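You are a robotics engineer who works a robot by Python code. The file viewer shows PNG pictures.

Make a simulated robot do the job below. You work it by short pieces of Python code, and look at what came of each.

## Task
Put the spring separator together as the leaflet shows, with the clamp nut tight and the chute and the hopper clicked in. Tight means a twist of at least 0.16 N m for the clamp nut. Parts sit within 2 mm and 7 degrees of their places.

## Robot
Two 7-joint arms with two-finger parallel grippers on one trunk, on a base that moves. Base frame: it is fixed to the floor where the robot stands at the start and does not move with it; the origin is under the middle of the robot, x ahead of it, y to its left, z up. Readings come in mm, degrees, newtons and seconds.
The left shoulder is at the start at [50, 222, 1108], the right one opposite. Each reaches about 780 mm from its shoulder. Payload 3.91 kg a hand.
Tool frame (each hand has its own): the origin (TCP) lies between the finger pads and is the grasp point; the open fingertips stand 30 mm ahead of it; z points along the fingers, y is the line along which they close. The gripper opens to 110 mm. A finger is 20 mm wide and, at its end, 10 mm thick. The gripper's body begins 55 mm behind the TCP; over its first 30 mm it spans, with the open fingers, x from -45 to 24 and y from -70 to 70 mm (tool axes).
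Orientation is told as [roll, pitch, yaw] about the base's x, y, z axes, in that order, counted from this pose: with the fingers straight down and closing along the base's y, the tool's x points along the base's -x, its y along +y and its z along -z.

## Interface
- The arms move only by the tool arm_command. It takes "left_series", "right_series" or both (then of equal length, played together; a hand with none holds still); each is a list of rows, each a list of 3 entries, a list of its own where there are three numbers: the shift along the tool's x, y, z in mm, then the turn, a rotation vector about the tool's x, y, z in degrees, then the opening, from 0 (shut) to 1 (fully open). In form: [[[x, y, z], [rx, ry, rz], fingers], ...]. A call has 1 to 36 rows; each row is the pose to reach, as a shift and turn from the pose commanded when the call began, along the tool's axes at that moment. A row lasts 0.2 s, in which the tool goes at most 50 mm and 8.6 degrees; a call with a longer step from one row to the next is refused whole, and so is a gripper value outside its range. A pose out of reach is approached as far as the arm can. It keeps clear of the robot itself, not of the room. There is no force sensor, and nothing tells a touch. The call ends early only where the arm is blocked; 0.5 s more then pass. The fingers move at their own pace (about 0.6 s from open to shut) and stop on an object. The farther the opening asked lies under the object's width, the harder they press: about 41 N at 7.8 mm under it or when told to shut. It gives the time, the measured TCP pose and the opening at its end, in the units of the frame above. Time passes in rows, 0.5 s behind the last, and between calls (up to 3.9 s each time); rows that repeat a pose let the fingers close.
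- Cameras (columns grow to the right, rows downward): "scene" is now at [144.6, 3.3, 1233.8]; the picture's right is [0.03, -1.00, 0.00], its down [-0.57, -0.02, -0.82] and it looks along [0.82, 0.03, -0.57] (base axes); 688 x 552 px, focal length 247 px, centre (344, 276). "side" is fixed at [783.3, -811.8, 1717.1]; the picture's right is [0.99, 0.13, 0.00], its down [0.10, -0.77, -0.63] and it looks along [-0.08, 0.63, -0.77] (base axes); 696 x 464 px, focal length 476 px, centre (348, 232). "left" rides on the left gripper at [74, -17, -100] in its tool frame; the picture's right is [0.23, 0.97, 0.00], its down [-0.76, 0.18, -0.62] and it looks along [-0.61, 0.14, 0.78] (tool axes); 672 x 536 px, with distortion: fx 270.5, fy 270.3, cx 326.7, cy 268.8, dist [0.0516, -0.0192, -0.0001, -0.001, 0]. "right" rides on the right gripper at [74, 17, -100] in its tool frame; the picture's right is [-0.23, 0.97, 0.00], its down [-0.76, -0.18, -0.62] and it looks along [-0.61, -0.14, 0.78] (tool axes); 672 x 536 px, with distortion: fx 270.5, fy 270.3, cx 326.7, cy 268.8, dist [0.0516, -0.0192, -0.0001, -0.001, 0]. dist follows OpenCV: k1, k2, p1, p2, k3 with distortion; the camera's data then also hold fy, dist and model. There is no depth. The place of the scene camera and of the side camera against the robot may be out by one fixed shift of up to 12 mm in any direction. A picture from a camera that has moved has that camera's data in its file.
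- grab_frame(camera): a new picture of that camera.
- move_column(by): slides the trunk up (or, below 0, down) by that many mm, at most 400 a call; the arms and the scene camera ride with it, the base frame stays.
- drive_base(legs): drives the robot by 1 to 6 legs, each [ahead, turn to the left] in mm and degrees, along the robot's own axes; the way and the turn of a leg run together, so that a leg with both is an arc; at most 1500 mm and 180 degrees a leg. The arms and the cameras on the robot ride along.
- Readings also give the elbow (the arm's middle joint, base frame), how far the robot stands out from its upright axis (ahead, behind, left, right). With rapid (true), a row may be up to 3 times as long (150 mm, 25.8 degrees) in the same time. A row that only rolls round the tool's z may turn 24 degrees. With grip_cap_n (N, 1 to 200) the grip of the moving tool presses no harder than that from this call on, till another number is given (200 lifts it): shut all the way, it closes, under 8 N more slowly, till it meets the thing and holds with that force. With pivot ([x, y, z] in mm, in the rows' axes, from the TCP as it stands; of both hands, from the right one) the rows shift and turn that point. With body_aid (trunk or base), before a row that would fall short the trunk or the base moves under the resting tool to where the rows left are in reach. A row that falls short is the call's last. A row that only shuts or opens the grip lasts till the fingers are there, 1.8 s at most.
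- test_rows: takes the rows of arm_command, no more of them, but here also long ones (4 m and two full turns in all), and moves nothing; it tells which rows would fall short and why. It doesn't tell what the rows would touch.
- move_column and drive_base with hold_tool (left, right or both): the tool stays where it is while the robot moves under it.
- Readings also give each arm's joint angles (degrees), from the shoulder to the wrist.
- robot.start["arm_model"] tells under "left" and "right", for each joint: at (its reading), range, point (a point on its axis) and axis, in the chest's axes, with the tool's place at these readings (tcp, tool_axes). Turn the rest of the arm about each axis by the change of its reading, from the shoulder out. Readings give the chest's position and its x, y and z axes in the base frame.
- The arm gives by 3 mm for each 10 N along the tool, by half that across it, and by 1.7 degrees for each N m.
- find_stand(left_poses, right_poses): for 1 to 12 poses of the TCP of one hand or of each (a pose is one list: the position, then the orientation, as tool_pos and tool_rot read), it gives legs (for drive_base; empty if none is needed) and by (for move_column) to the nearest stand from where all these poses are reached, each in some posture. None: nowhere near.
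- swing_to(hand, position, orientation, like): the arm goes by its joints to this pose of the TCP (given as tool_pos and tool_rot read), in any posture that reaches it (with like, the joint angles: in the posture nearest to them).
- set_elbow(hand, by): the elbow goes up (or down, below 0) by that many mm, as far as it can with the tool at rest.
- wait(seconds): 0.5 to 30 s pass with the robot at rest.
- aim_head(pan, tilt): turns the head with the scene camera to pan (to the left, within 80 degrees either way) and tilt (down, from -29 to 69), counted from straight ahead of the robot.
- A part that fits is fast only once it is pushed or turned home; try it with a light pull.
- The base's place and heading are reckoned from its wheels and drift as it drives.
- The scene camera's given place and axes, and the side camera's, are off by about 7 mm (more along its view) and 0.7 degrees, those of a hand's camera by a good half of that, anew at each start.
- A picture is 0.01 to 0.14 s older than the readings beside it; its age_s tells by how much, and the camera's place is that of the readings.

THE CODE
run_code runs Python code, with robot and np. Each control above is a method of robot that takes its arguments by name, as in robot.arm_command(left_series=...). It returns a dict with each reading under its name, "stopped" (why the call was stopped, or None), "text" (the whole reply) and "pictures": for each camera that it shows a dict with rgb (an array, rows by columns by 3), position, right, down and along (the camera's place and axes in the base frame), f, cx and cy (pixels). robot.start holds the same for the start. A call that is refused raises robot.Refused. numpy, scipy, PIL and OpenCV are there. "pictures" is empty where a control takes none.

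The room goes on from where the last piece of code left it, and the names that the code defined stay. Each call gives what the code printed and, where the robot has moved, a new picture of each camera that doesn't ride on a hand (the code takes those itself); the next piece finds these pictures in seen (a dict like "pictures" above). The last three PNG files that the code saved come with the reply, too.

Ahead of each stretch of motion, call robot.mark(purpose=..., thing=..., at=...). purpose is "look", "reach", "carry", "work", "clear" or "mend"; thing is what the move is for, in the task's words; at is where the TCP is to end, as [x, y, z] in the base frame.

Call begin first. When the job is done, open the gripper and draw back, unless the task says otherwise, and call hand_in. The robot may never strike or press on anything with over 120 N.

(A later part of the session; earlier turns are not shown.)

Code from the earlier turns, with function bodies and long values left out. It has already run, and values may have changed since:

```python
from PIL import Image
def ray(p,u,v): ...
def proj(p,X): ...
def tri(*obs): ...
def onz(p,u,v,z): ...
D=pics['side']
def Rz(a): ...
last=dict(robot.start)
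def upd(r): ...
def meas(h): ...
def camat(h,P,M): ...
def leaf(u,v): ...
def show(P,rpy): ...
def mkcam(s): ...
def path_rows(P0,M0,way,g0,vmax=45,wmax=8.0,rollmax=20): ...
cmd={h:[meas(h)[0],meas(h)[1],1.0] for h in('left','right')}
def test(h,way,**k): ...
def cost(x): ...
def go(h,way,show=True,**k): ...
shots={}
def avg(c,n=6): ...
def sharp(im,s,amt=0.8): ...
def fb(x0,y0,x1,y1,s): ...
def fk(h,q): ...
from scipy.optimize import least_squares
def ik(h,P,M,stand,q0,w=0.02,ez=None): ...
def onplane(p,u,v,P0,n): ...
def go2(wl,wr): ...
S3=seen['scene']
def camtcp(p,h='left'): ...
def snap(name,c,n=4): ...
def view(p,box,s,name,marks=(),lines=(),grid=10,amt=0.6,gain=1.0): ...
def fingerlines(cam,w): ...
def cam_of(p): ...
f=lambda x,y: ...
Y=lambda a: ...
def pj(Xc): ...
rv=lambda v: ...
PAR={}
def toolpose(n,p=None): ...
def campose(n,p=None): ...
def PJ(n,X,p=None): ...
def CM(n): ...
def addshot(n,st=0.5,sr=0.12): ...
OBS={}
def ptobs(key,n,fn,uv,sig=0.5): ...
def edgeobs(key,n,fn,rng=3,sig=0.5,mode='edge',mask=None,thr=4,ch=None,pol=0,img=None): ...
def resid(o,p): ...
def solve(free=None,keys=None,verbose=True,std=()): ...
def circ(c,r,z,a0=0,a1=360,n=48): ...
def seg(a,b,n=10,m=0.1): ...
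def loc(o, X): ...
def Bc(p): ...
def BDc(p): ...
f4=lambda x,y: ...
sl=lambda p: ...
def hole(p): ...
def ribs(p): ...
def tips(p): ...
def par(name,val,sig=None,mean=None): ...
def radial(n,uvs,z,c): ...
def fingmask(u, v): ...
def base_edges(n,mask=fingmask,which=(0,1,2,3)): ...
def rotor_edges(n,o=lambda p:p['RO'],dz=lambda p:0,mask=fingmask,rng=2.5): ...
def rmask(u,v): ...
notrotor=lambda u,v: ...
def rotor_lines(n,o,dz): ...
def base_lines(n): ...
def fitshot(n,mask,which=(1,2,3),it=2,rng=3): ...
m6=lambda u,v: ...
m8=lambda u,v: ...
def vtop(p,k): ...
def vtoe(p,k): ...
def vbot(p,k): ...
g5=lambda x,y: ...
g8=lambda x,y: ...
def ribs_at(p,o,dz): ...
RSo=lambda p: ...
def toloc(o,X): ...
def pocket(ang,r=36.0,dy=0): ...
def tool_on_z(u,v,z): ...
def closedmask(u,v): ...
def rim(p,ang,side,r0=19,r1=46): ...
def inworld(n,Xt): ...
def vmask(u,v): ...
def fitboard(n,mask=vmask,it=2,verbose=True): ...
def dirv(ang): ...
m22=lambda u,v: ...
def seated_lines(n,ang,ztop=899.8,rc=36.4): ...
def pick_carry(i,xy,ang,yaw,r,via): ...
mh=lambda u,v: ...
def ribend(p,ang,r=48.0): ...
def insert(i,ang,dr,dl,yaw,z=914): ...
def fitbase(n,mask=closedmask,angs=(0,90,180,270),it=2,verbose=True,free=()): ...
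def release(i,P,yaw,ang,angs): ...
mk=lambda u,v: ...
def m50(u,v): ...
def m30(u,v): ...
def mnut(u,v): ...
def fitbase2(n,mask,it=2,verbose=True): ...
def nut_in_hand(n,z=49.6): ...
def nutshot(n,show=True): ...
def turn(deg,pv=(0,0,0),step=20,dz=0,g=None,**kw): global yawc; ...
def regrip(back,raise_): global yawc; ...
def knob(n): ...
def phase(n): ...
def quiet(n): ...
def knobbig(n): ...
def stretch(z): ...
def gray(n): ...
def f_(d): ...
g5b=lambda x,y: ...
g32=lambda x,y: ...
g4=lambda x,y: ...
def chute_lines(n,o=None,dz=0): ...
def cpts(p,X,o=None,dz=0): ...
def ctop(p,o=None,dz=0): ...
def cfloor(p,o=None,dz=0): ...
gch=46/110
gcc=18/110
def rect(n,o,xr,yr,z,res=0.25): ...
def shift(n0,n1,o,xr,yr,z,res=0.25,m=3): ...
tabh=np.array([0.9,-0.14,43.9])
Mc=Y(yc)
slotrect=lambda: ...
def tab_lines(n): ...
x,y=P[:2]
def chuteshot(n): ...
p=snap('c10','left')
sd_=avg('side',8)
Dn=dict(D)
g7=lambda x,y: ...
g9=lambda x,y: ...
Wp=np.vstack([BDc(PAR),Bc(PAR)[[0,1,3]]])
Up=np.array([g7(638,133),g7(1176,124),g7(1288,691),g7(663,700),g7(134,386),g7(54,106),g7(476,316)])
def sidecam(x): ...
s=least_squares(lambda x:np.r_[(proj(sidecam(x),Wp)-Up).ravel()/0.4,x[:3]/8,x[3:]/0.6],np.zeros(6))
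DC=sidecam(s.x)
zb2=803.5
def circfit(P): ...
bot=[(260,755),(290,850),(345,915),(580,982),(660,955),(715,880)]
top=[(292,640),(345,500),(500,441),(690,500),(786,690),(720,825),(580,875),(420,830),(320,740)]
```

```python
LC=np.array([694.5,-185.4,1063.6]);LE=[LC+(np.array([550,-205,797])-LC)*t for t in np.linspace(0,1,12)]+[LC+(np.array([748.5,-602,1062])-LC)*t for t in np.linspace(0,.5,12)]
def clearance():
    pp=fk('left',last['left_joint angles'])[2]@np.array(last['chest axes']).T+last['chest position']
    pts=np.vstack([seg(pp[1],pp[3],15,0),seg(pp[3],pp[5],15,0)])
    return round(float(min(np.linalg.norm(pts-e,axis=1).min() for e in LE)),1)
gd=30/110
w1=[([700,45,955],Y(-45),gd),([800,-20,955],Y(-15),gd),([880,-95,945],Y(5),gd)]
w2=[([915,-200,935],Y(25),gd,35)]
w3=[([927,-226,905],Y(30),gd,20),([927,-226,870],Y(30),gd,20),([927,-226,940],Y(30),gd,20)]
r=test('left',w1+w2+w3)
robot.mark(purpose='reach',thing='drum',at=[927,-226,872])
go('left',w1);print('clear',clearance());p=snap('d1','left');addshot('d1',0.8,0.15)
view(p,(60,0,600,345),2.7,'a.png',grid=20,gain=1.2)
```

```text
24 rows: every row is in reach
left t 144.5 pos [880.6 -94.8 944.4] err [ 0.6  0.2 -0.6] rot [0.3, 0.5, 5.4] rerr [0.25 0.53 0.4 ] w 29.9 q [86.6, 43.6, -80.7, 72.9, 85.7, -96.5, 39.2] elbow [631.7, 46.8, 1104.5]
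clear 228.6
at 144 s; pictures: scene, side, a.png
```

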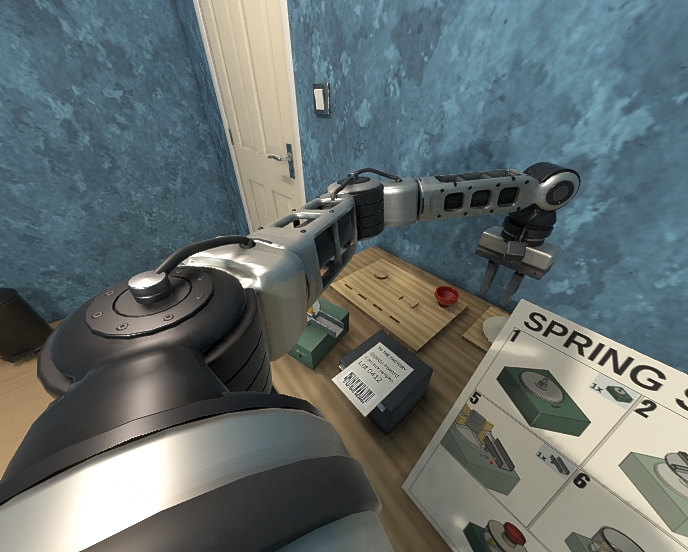

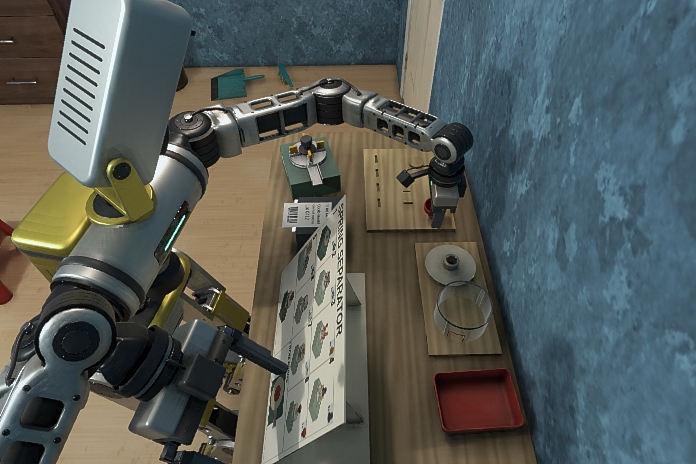

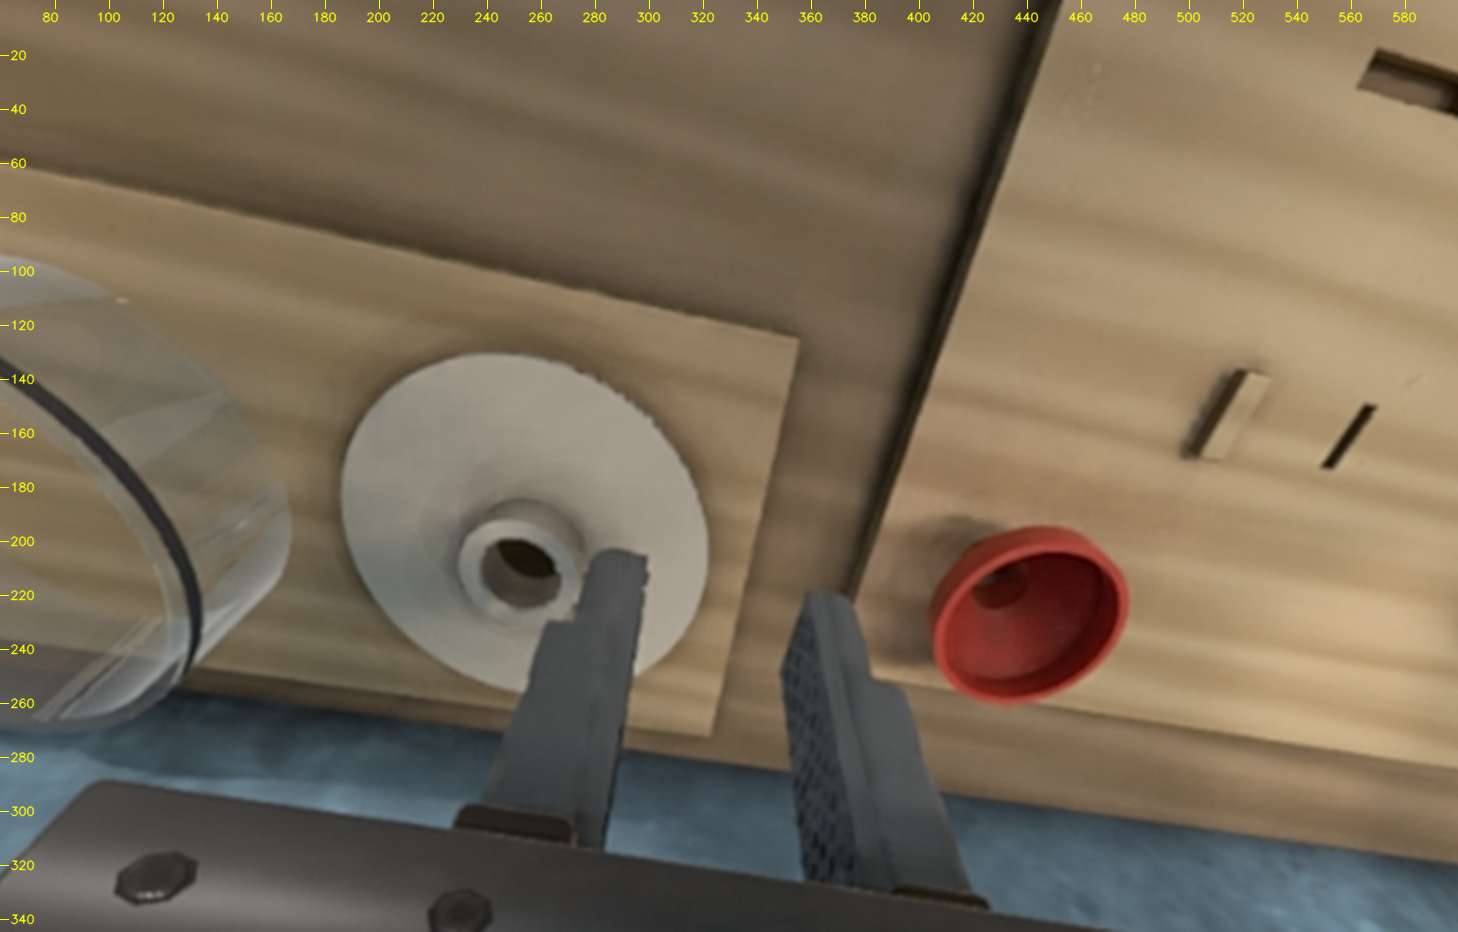

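```python
go('left',[([922,-215,925],Y(28),gd,35)]);print('clear',clearance());p=snap('d2','left');addshot('d2',0.8,0.15)
view(p,(60,0,560,345),3,'a.png',grid=20,gain=1.2)
```

```text
left t 145.8 pos [ 923.2 -216.4  923.6] err [ 1.2 -1.4 -1.4] rot [0.1, 0.1, 28.2] rerr [0.04 0.14 0.2 ] w 29.9 q [86.1, 20.6, -81.7, 52.5, 83.0, -93.4, 64.7] elbow [681.6, -65.6, 1100.3]
clear 148.7
at 146 s; pictures: scene, side, a.png
```

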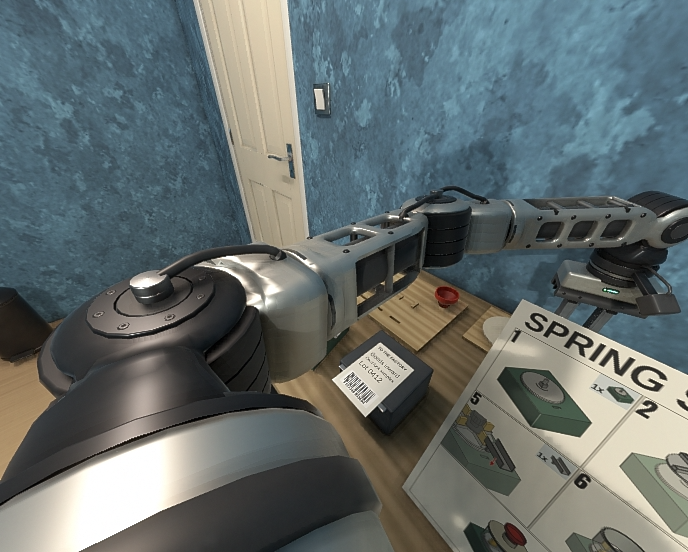

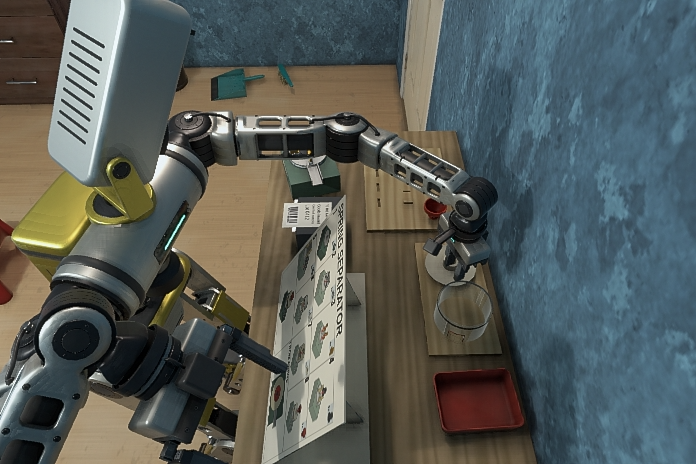

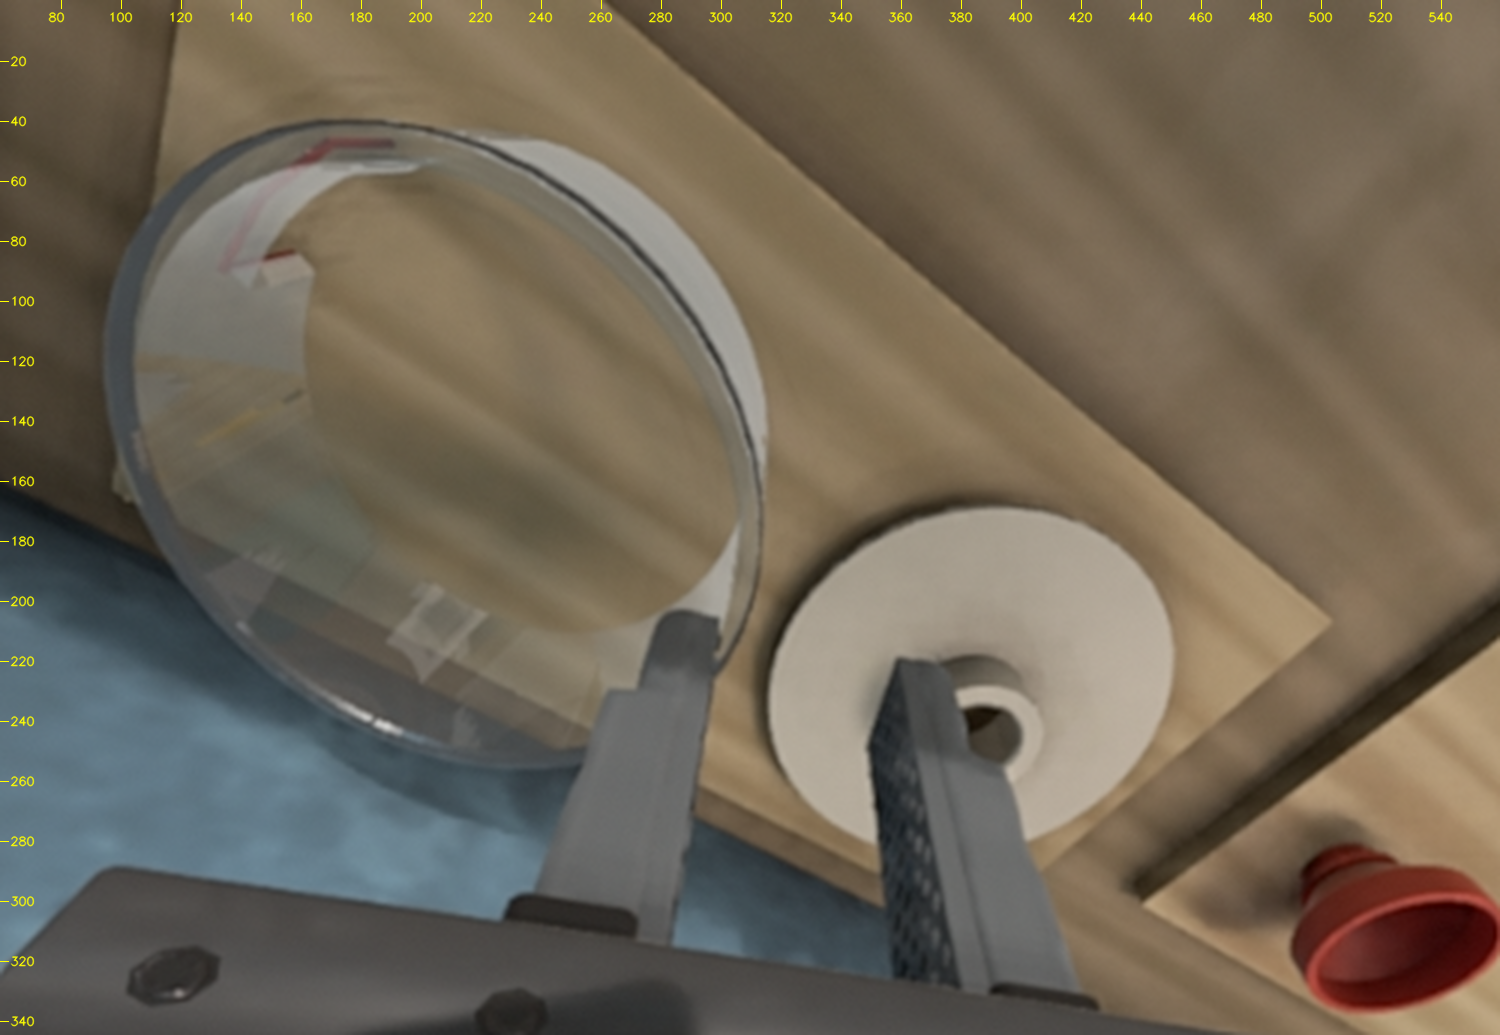

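```python
def clearance():
    pp=fk('left',last['left_joint angles'])[2]@np.array(last['chest axes'])+last['chest position']
    pts=np.vstack([seg(pp[1],pp[3],15,0),seg(pp[3],pp[5],15,0)])
    return round(float(min(np.linalg.norm(pts-e,axis=1).min() for e in LE)),1)
print('clear',clearance())
g3=lambda x,y:(60+(x+.5)/3-.5,(y+.5)/3-.5);g27=lambda x,y:(60+(x+.5)/2.7-.5,(y+.5)/2.7-.5)
par('E',[848.6,-80.,7.9]);par('Ez',[804.]);par('Eext',[150.,-291.])
def Ec(p): a,b_=p['Eext'];z=p['Ez'][0];return loc(p['E'],[[0,0,z],[a,0,z],[a,b_,z],[0,b_,z]])
ptobs('e1','d1',lambda p:Ec(p)[:2],[g27(800,339),g27(711,738)],0.6)
ptobs('e2','d2',lambda p:Ec(p)[:1],[g3(1332,622)],0.6)
ptobs('e0','n1',lambda p:Ec(p)[:1],[g32(201,117)],0.8)
ptobs('e1b','d1',lambda p:BDc(p)[2:3],[g27(843,676)],3.0);OBS.pop('e1b')
ptobs('e2b','d2',lambda p:BDc(p)[2:3],[g3(1139,903)],1.0)
par('DR',[953.5,-273.]);par('DRtop',[56.,52.5,865.]);par('DRbot',[56.,52.5])
par('LD',[932.,-139.7]);par('LDd',[58.8,812.]);par('LDc',[16.7,11.5,830.])
c2=CM('d2')
top=[(103,370),(180,180),(345,119),(560,185),(720,345),(764,520),(720,665),(520,770),(330,725),(170,565)]
for z in(855,860,865,870): print(z,circfit([onz(c2,*g3(*a),z) for a in top]))
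print('bot outer',circfit([onz(c2,*g3(*a),804) for a in((470,131),(560,145),(680,230),(750,340),(767,420))]),'inner',circfit([onz(c2,*g3(*a),804) for a in((305,340),(325,440),(400,550),(500,620),(580,633),(680,605),(738,530),(313,280))]))
```

```text
clear 104.0
855 (array([ 957.5, -276.9]), np.float64(62.7))
860 (array([ 954.8, -276.5]), np.float64(60.9))
865 (array([ 952.1, -276.1]), np.float64(59.0))
870 (array([ 949.4, -275.7]), np.float64(57.2))
bot outer (array([ 950.9, -276. ]), np.float64(57.3)) inner (array([ 950.7, -275.5]), np.float64(53.7))
at 146 s; pictures: none, as the robot has not moved
```

```python
par('DR',[950.7,-275.7]);par('DRtop',[57.6,53.7,868.]);par('DRbot',[57.3,53.7])
def md(u,v): return v<288+(u-100)*0.148-4 and not(v>198 and 272-(v-198)*.45<u<303) and not(v>214 and 345<u<380+(v-214)*.5)
for it in range(3):
    edgeobs('dt2','d2',lambda p:circ(p['DR'],p['DRtop'][0],p['DRtop'][2],-125,60,50),rng=2.5,sig=0.5,mask=md,thr=2.5)
    edgeobs('dti2','d2',lambda p:circ(p['DR'],p['DRtop'][1],p['DRtop'][2],-110,-40,20),rng=2.5,sig=0.6,mask=md,thr=2.5)
    edgeobs('dbo2','d2',lambda p:circ(p['DR'],p['DRbot'][0],p['Ez'][0],125,200,20),rng=2.5,sig=0.5,mask=md,thr=2.5)
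    edgeobs('dbi2','d2',lambda p:circ(p['DR'],p['DRbot'][1],p['Ez'][0],-80,75,40),rng=2.5,sig=0.5,mask=md,thr=1.5)
    edgeobs('dbo1','d1',lambda p:circ(p['DR'],p['DRbot'][0],p['Ez'][0],75,190,30),rng=3,sig=0.5,mask=md,thr=1.5)
    edgeobs('dti1','d1',lambda p:circ(p['DR'],p['DRtop'][0],p['DRtop'][2],-20,30,12),rng=3,sig=0.7,mask=md,thr=1.5)
    for n in('d1','d2'):
        edgeobs('ld'+n,n,lambda p:circ(p['LD'],*p['LDd'],n=60),rng=3,sig=0.4,mask=md,pol=0)
        edgeobs('lc'+n,n,lambda p:circ(p['LD'],p['LDc'][0],p['LDc'][2],n=30),rng=2.5,sig=0.6,mask=md,thr=2)
        edgeobs('li'+n,n,lambda p:circ(p['LD'],p['LDc'][1],p['LDc'][2],n=30),rng=2.5,sig=0.6,mask=md,thr=2)
        for i in(0,3): edgeobs(f'ee{i}{n}',n,lambda p,i=i:seg(Ec(p)[i],Ec(p)[(i+1)%4],24,0.03),rng=2.5,sig=0.5,mask=md,thr=2)
        edgeobs(f'bde2{n}',n,lambda p:seg(BDc(p)[2],BDc(p)[3],30,0.03),rng=2.5,sig=0.5,mask=md,thr=3)
    keys=[k for k in OBS if OBS[k]['n'] in('d1','d2')]+['e0']
    solve(free=['d_d1','d_d2','E','Ez','DR','DRtop','DRbot','LD','LDd','LDc'],keys=keys,verbose=(it==2))
def drum_lines(n,c=None,dz=0):
    c=PAR['DR'] if c is None else c;ro,ri,zt=PAR['DRtop'];zb=PAR['Ez'][0]
    return [PJ(n,circ(c,ro,zt+dz,n=90)),PJ(n,circ(c,ri,zt+dz,n=90)),(PJ(n,circ(c,PAR['DRbot'][0],zb+dz,n=90)),(0,255,255)),(PJ(n,circ(c,PAR['DRbot'][1],zb+dz,n=90)),(0,255,255))]
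view(shots['d2'],(85,30,460,290),4,'a.png',lines=drum_lines('d2')+[PJ('d2',circ(PAR['LD'],*PAR['LDd'])),PJ('d2',circ(PAR['LD'],PAR['LDc'][0],PAR['LDc'][2])),PJ('d2',circ(PAR['LD'],PAR['LDc'][1],PAR['LDc'][2]))],grid=20,gain=1.1)
view(shots['d2'],(115,32,225,112),12,'b.png',grid=10,gain=1.0,amt=1.2)
```

```text
d_d1 [-0.67  0.5  -0.08  0.07  0.04  0.07] +- [0.57 0.4  0.55 0.12 0.14 0.1 ]
  d_d2 [ 0.15 -0.96 -0.06  0.04  0.03  0.16] +- [0.58 0.58 0.53 0.1  0.12 0.11]
  E [850.62 -78.56   6.37] +- [0.64 0.39 0.14]
  Ez [806.49] +- [0.63]
  DR [ 949.52 -276.72] +- [0.83 0.61]
  DRtop [ 56.57  52.04 869.63] +- [0.43 0.41 1.05]
  DRbot [55.95 53.39] +- [0.52 0.47]
  LD [ 929.3  -143.37] +- [0.65 0.33]
  LDd [ 58.54 816.49] +- [0.23 0.7 ]
  LDc [ 12.23  12.24 833.91] +- [0.19 0.19 0.72]
{'e1': (2, 4.85), 'e2': (1, 5.64), 'e2b': (1, 1.5), 'dt2': (39, 0.54), 'dti2': (17, 1.09), 'dbo2': (20, 0.22), 'dbi2': (28, 0.75), 'dbo1': (20, 1.11), 'dti1': (11, 0.82), 'ldd1': (49, 0.27), 'lcd1': (24, 0.3), 'lid1': (24, 0.31), 'ee0d1': (24, 1.09), 'ee3d1': (7, 1.21), 'bde2d1': (20, 0.26), 'ldd2': (49, 0.24), 'lid2': (7, 0.29), 'ee0d2': (16, 0.59), 'ee3d2': (5, 0.86), 'bde2d2': (28, 0.26), 'lcd2': (7, 0.28), 'e0': (1, 4.1)}
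at 146 s; pictures: a.png, b.png
```

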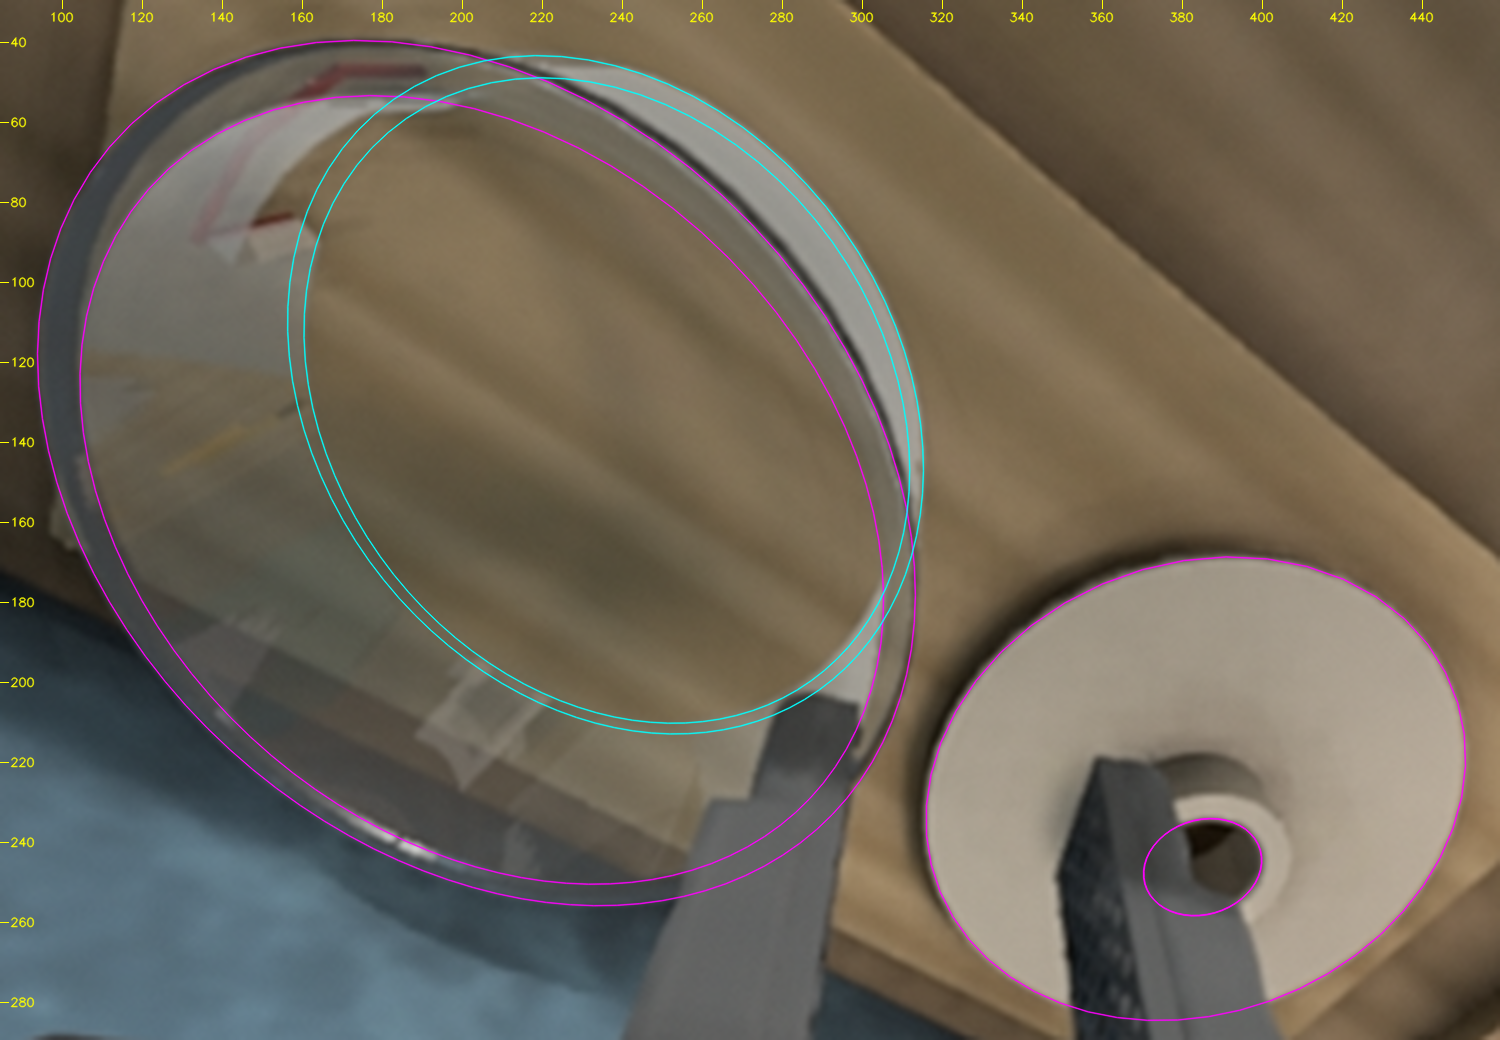

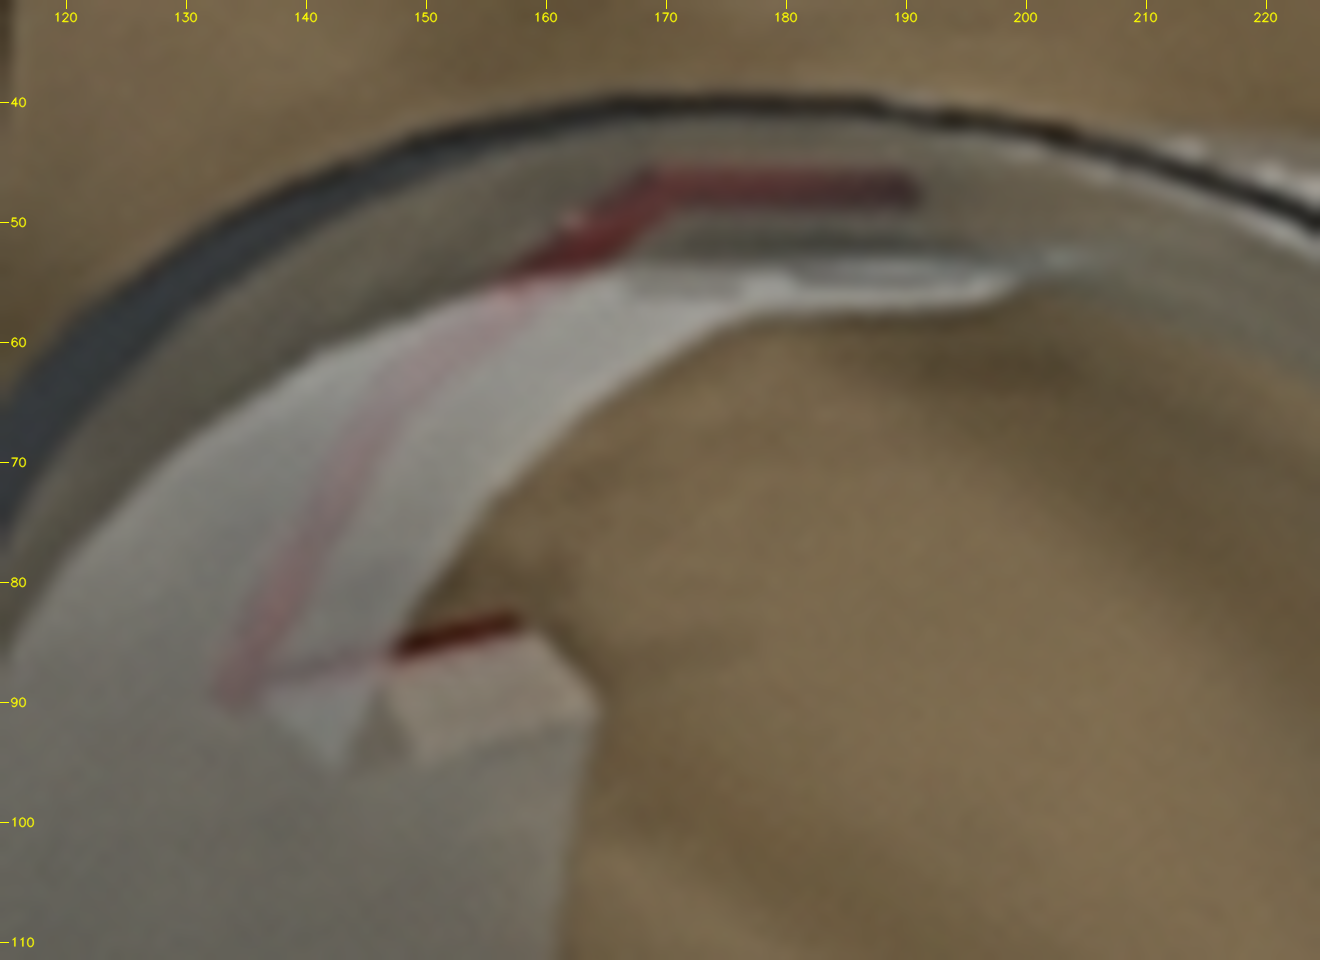

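```python
import inspect
print(cmd['left'])
print({k:v for k,v in PAR.items() if not k.startswith('s_')}.keys())
print(list(shots.keys()))
view(shots['d2'],(0,0,672,536),2,'a.png')
```

```text
[array([ 922., -215.,  925.]), array([[-0.88294759, -0.46947156,  0.        ],
       [-0.46947156,  0.88294759,  0.        ],
       [ 0.        ,  0.        , -1.        ]]), 0.2727272727272727]
dict_keys(['ct', 'cr', 'd_b0', 'd_b1', 'd_r1', 'd_r2', 'B', 'Bz', 'Bext', 'plat', 'studz', 'slot', 'BD', 'BDz', 'BDext', 'RO', 'ROhub', 'ROdisc', 'ROhole', 'ROrib', 'fing', 'boss', 'd_r3', 'd_r5', 'RO5', 'RO5z', 'd_r6', 'd_r7', 'd_r8', 'Vd', 'Vz', 'V1', 'V2', 'V3', 'V4', 'RSz', 'RSy', 'd_v1a', 'd_v1c', 'rimw', 'd_v1b', 'd_v1d', 'd_v1e', 'd_v2a', 'd_v2b', 'd_v2c', 'd_v2d', 'd_v2e', 'd_v3a', 'd_v3b', 'd_v3c', 'd_v3d', 'd_v3e', 'd_v4a', 'd_v4b', 'd_v4c', 'd_v4d', 'd_v4e', 'd_n1', 'N', 'Nf', 'd_n2', 'N2', 'Nk', 'd_n3', 'd_n4', 'd_n5', 'Nt', 'd_n6', 'd_n7', 'd_n8', 'd_n9', 'd_n10', 'd_n11', 'd_n12', 'd_n13', 'd_n14', 'd_n15', 'd_n16', 'd_n17', 'd_n18', 'd_n19', 'd_n20', 'd_n21', 'd_n22', 'd_n23', 'd_n24', 'd_n25', 'd_n26', 'd_n27', 'C', 'Cd', 'Cs', 'd_c1', 'd_c2', 'd_c3', 'd_c4', 'd_c5', 'd_c6', 'd_c7', 'd_c8', 'd_c9', 'd_c10', 'd_d1', 'd_d2', 'E', 'Ez', 'Eext', 'DR', 'DRtop', 'DRbot', 'LD', 'LDd', 'LDc'])
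['leaf', 'b0', 'b1', 'r1', 'r2', 'r3', 'r4', 'r5', 'r6', 'r7', 'r8', 'v1a', 'v1b', 'v1c', 'v1d', 'v1e', 'v2a', 'v2b', 'v2c', 'v2d', 'v2e', 'v3a', 'v3b', 'v3c', 'v3d', 'v3e', 'v4a', 'v4b', 'v4c', 'v4d', 'v4e', 'n1', 'n2', 'n2b', 'n3', 'n4', 'n5', 'n6', 'n7', 'n8', 'n9', 'n10', 'n11', 'n12', 'n13', 'n14', 'n15', 'n16', 'n17', 'n18', 'n19', 'n20', 'n21', 'n22', 'n23', 'n24', 'n25', 'n26', 'n27', 'c1', 'c2', 'c3', 'c4', 'c5', 'c6', 'c7', 'c8', 'c9', 'c10', 'd1', 'd2']
at 146 s; pictures: a.png
```

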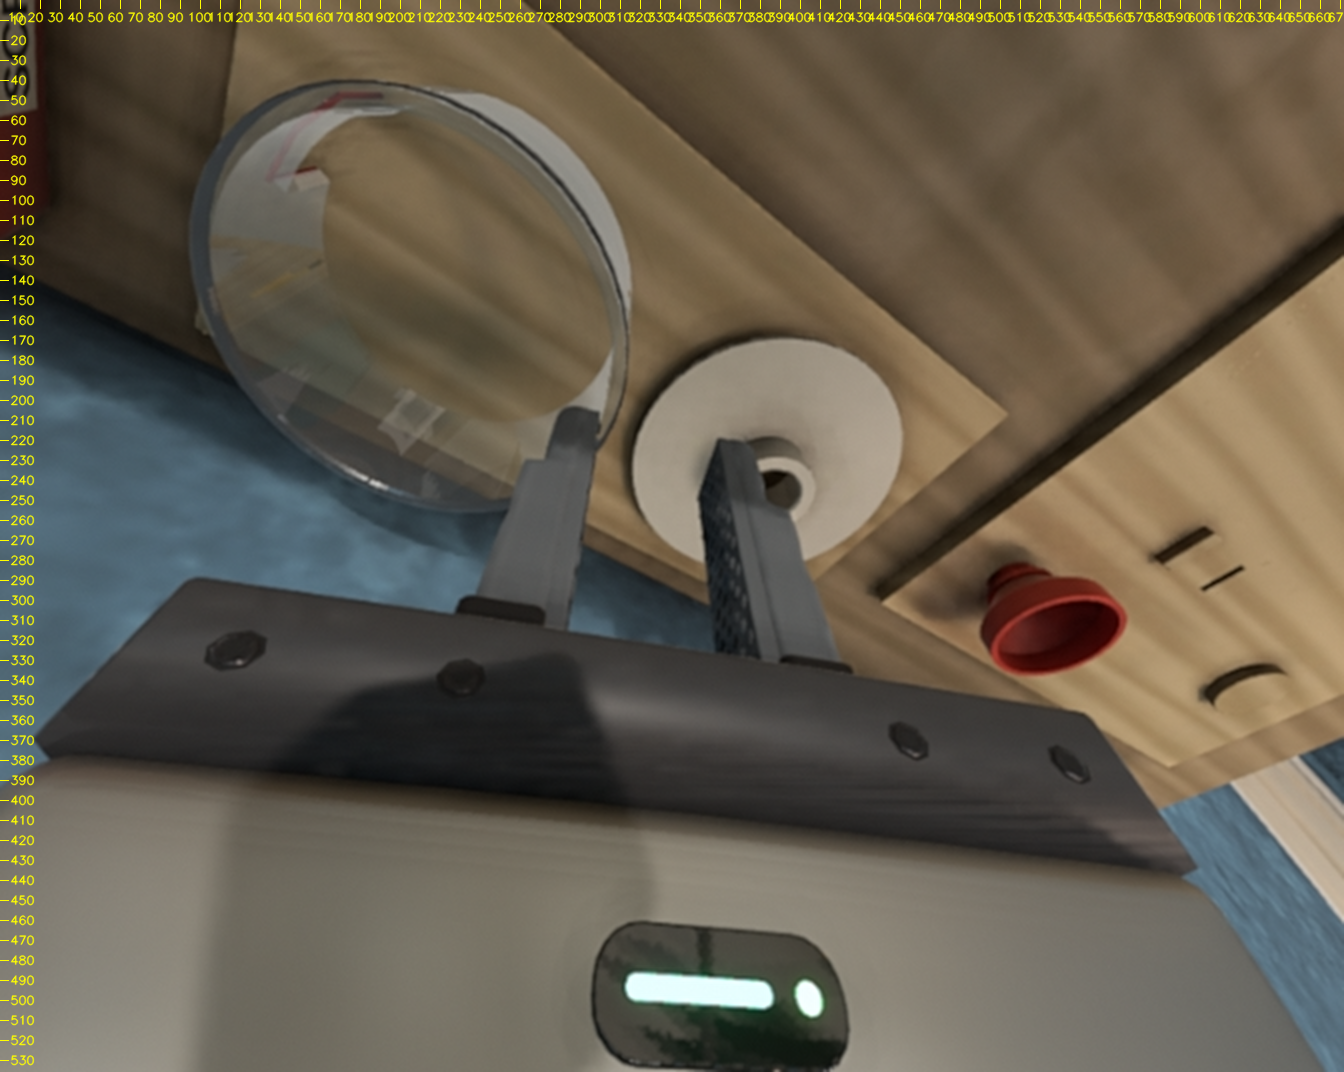

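```python
print(PAR['DR'],PAR['DRtop'],PAR['DRbot'],PAR['Ez'],PAR['d_d1'],PAR['d_d2'])
print([ (k) for k in OBS.keys()][-30:] if isinstance(OBS,dict) else len(OBS))
view(shots['d2'],(85,25,335,275),5,'a.png',lines=drum_lines('d2'),gain=1.3)
view(shots['d2'],(110,30,230,120),10,'b.png',gain=1.3)
```

```text
[ 949.52159921 -276.71972165] [ 56.57390787  52.04087208 869.62694819] [55.94517995 53.39176763] [806.49102954] [-0.66856287  0.49636749 -0.08283681  0.06534375  0.04069057  0.06556803] [ 0.15128076 -0.96188233 -0.06047931  0.03874182  0.02599891  0.15820934]
['Be2c7', 'Be0c8', 'Be0c9', 'Be2c9', 'Be3c9', 'Be0c10', 'Be2c10', 'Be3c10', 'e1', 'e2', 'e0', 'e2b', 'dt2', 'dti2', 'dbo2', 'dbi2', 'dbo1', 'dti1', 'ldd1', 'lcd1', 'lid1', 'ee0d1', 'ee3d1', 'bde2d1', 'ldd2', 'lid2', 'ee0d2', 'ee3d2', 'bde2d2', 'lcd2']
at 146 s; pictures: a.png, b.png
```

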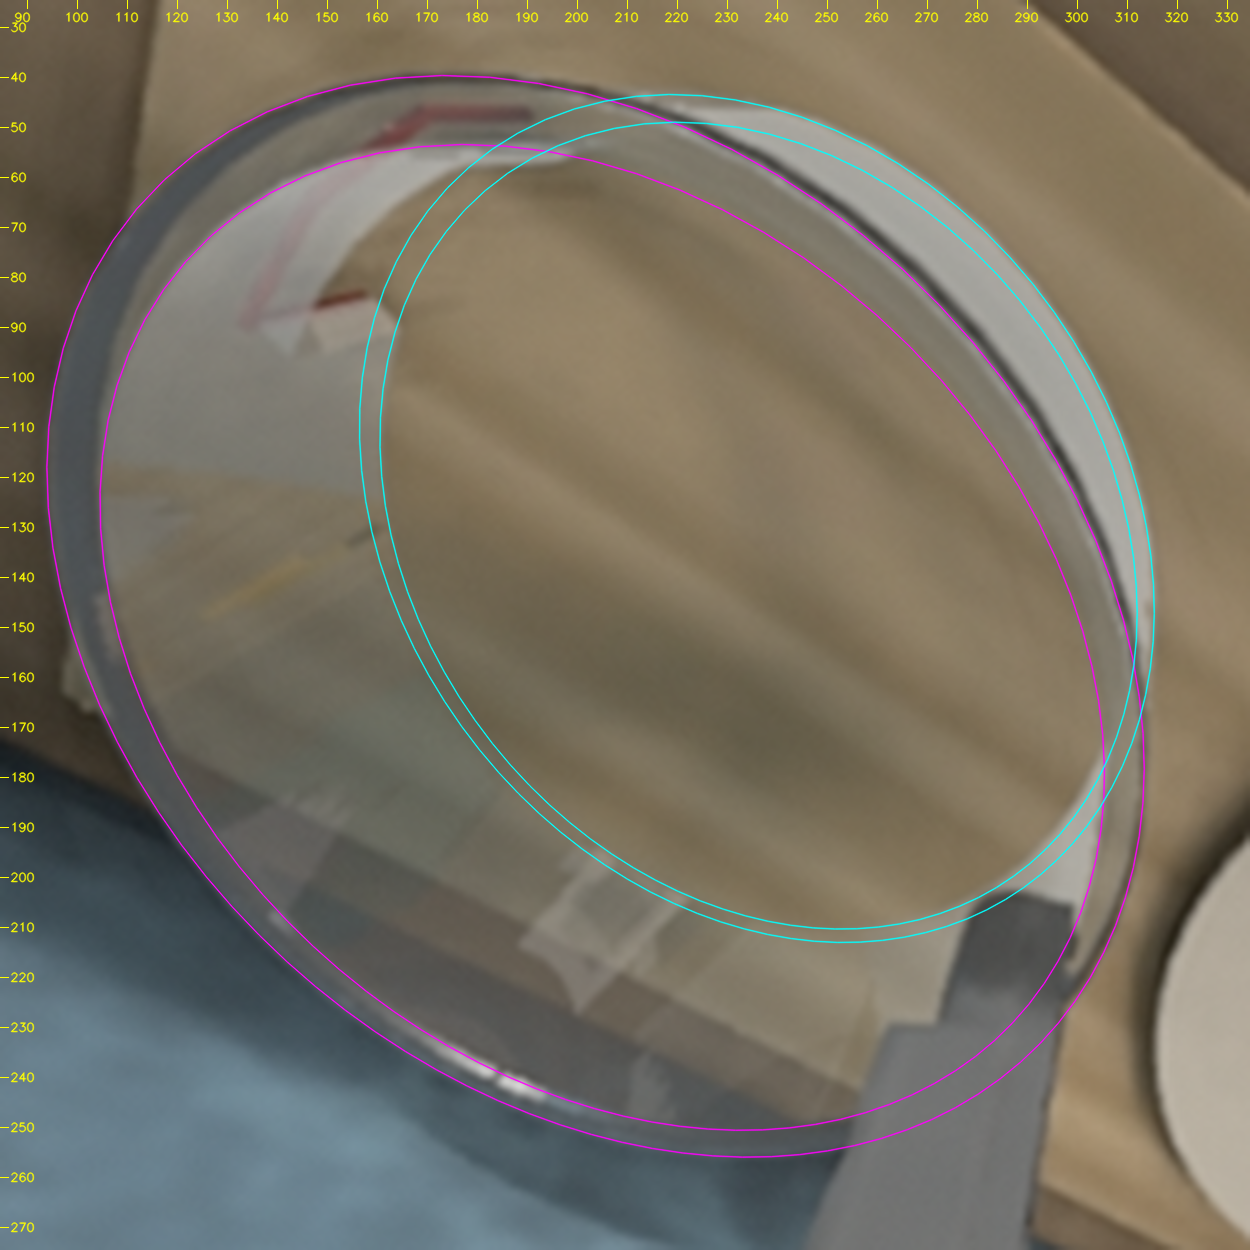

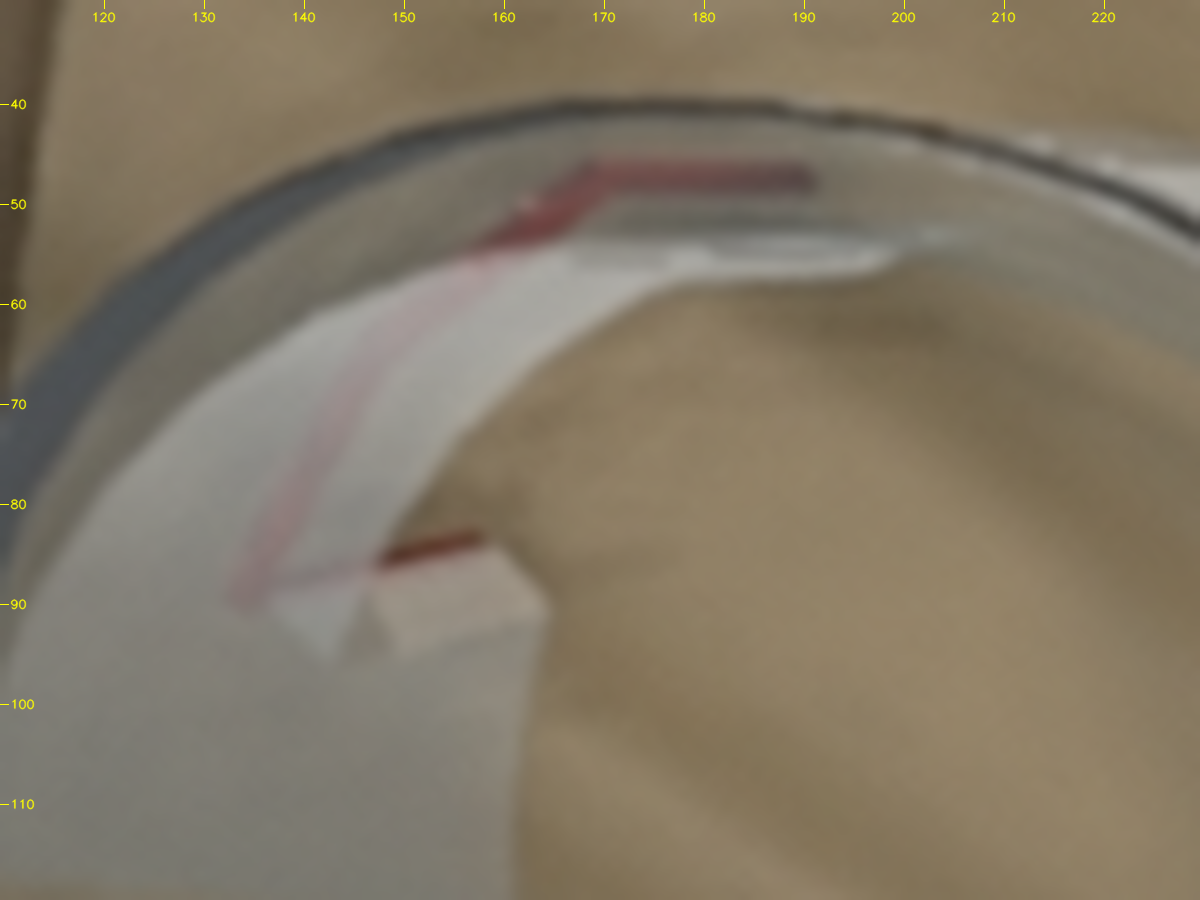

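```python
def oncyl(cam,u,v,c,r,far=True):
    o,d=ray(cam,u,v);oc=o[:2]-np.array(c[:2]);a=d[:2]@d[:2];b=2*oc@d[:2];cc=oc@oc-r*r
    D=b*b-4*a*cc
    if D<0: return None
    t=(-b+(1 if far else -1)*np.sqrt(D))/(2*a);X=o+t*d
    return X.round(1),round(float(np.degrees(np.arctan2(X[1]-c[1],X[0]-c[0]))),1)
cm=CM('d2');print(cm['position'])
c=PAR['DR']
for nm,uv in dict(redTopA=(168.5,47),redTopB=(134.5,89),redBotA=(191,47.5),redBotB=(158,83),inBotB=(164.5,90.5),inBotA=(199,56),inTopB=(143,96),inTopA=(178,58)).items():
    z=onz(cm,*uv,806)
    print(nm,oncyl(cm,*uv,c,57),oncyl(cm,*uv,c,52.5),'onz',z,np.linalg.norm(z[:2]-c).round(1),np.degrees(np.arctan2(z[1]-c[1],z[0]-c[0])).round(1))
view(shots['d1'],(0,0,672,536),2,'a.png',gain=1.2)
```

```text
[ 866.49035974 -265.19841974 1023.27593729]
redTopA (array([ 921.1, -326.1,  836.7]), -120.0) None onz [ 930.  -336.1  806. ] 62.5 -108.2
redTopB (array([ 952.5, -333.6,  835.4]), -87.0) (array([ 946.9, -329.2,  847.7]), -92.9) onz [ 966.  -344.3  806. ] 69.6 -76.3
redBotA (array([ 921.5, -326.4,  804.6]), -119.4) None onz [ 921.2 -326.   806. ] 56.8 -119.9
redBotB (array([ 951.8, -333.7,  807.8]), -87.8) (array([ 946.1, -329.1,  822.2]), -93.8) onz [ 952.5 -334.3  806. ] 57.7 -87.0
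inBotB (array([ 958.3, -333. ,  794.6]), -81.1) (array([ 953. , -329.1,  807.9]), -86.2) onz [ 953.7 -329.7  806. ] 53.1 -85.5
inBotA (array([ 932.1, -331. ,  765.5]), -107.8) (array([ 923.3, -322.2,  799.8]), -119.9) onz [ 921.8 -320.6  806. ] 51.9 -122.3
inTopB (array([ 958.3, -333. ,  823.4]), -81.1) (array([ 953. , -329.1,  835. ]), -86.2) onz [ 966.3 -339.   806. ] 64.5 -74.9
inTopA (array([ 932.7, -331.2,  801.3]), -107.1) (array([ 924.3, -322.7,  829.7]), -118.8) onz [ 931.4 -329.8  806. ] 56.1 -108.8
at 146 s; pictures: a.png
```

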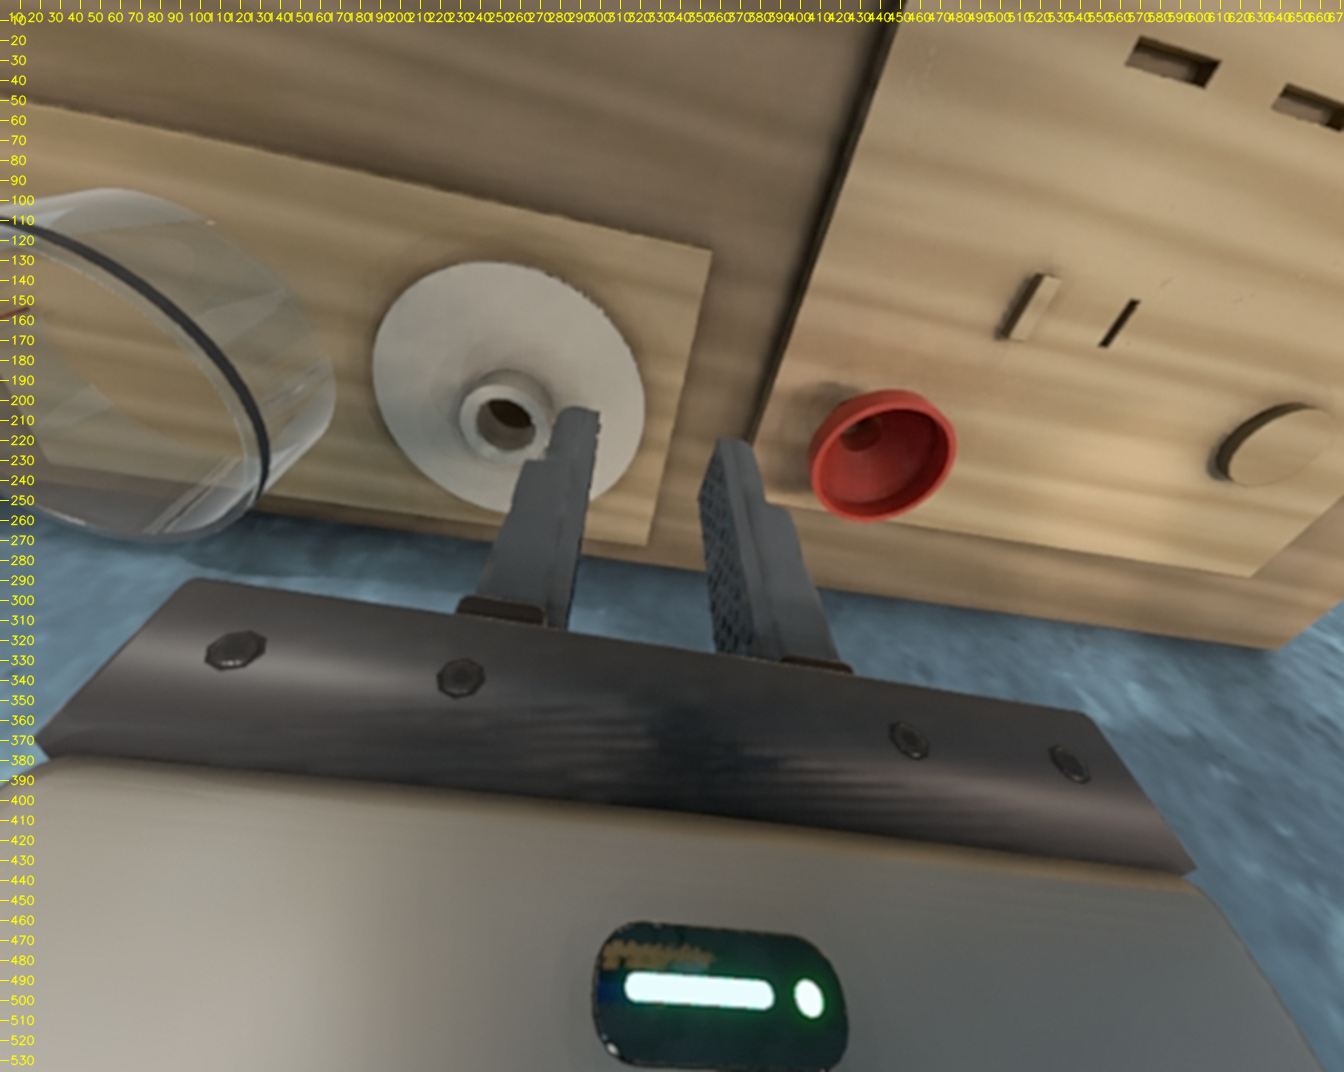

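```python
cD=np.array([949.8,-276.4]);gam=120.
Pg=np.r_[cD+54.5*np.array([np.cos(np.radians(gam)),np.sin(np.radians(gam))]),872.]
print(Pg)
robot.mark(purpose='reach',thing='drum',at=Pg.round(1).tolist())
go('left',[(Pg+[0,2,33],Y(30),gd,30),(Pg,Y(30),24/110,18)])
print(clearance())
snap('d3','left');addshot('d3')
view(shots['d3'],(0,0,672,536),2,'a.png',lines=drum_lines('d3'),gain=1.2)
```

```text
[ 922.55       -229.20161549  872.        ]
left t 147.0 pos [ 922.1 -228.5  871.1] err [-0.4  0.7 -0.9] rot [0.1, 0.3, 30.1] rerr [-0.06  0.31  0.1 ] w 23.6 q [82.1, 18.1, -84.9, 49.7, 82.7, -87.4, 66.5] elbow [678.3, -76.7, 1079.6]
86.9
at 147 s; pictures: scene, side, a.png
```

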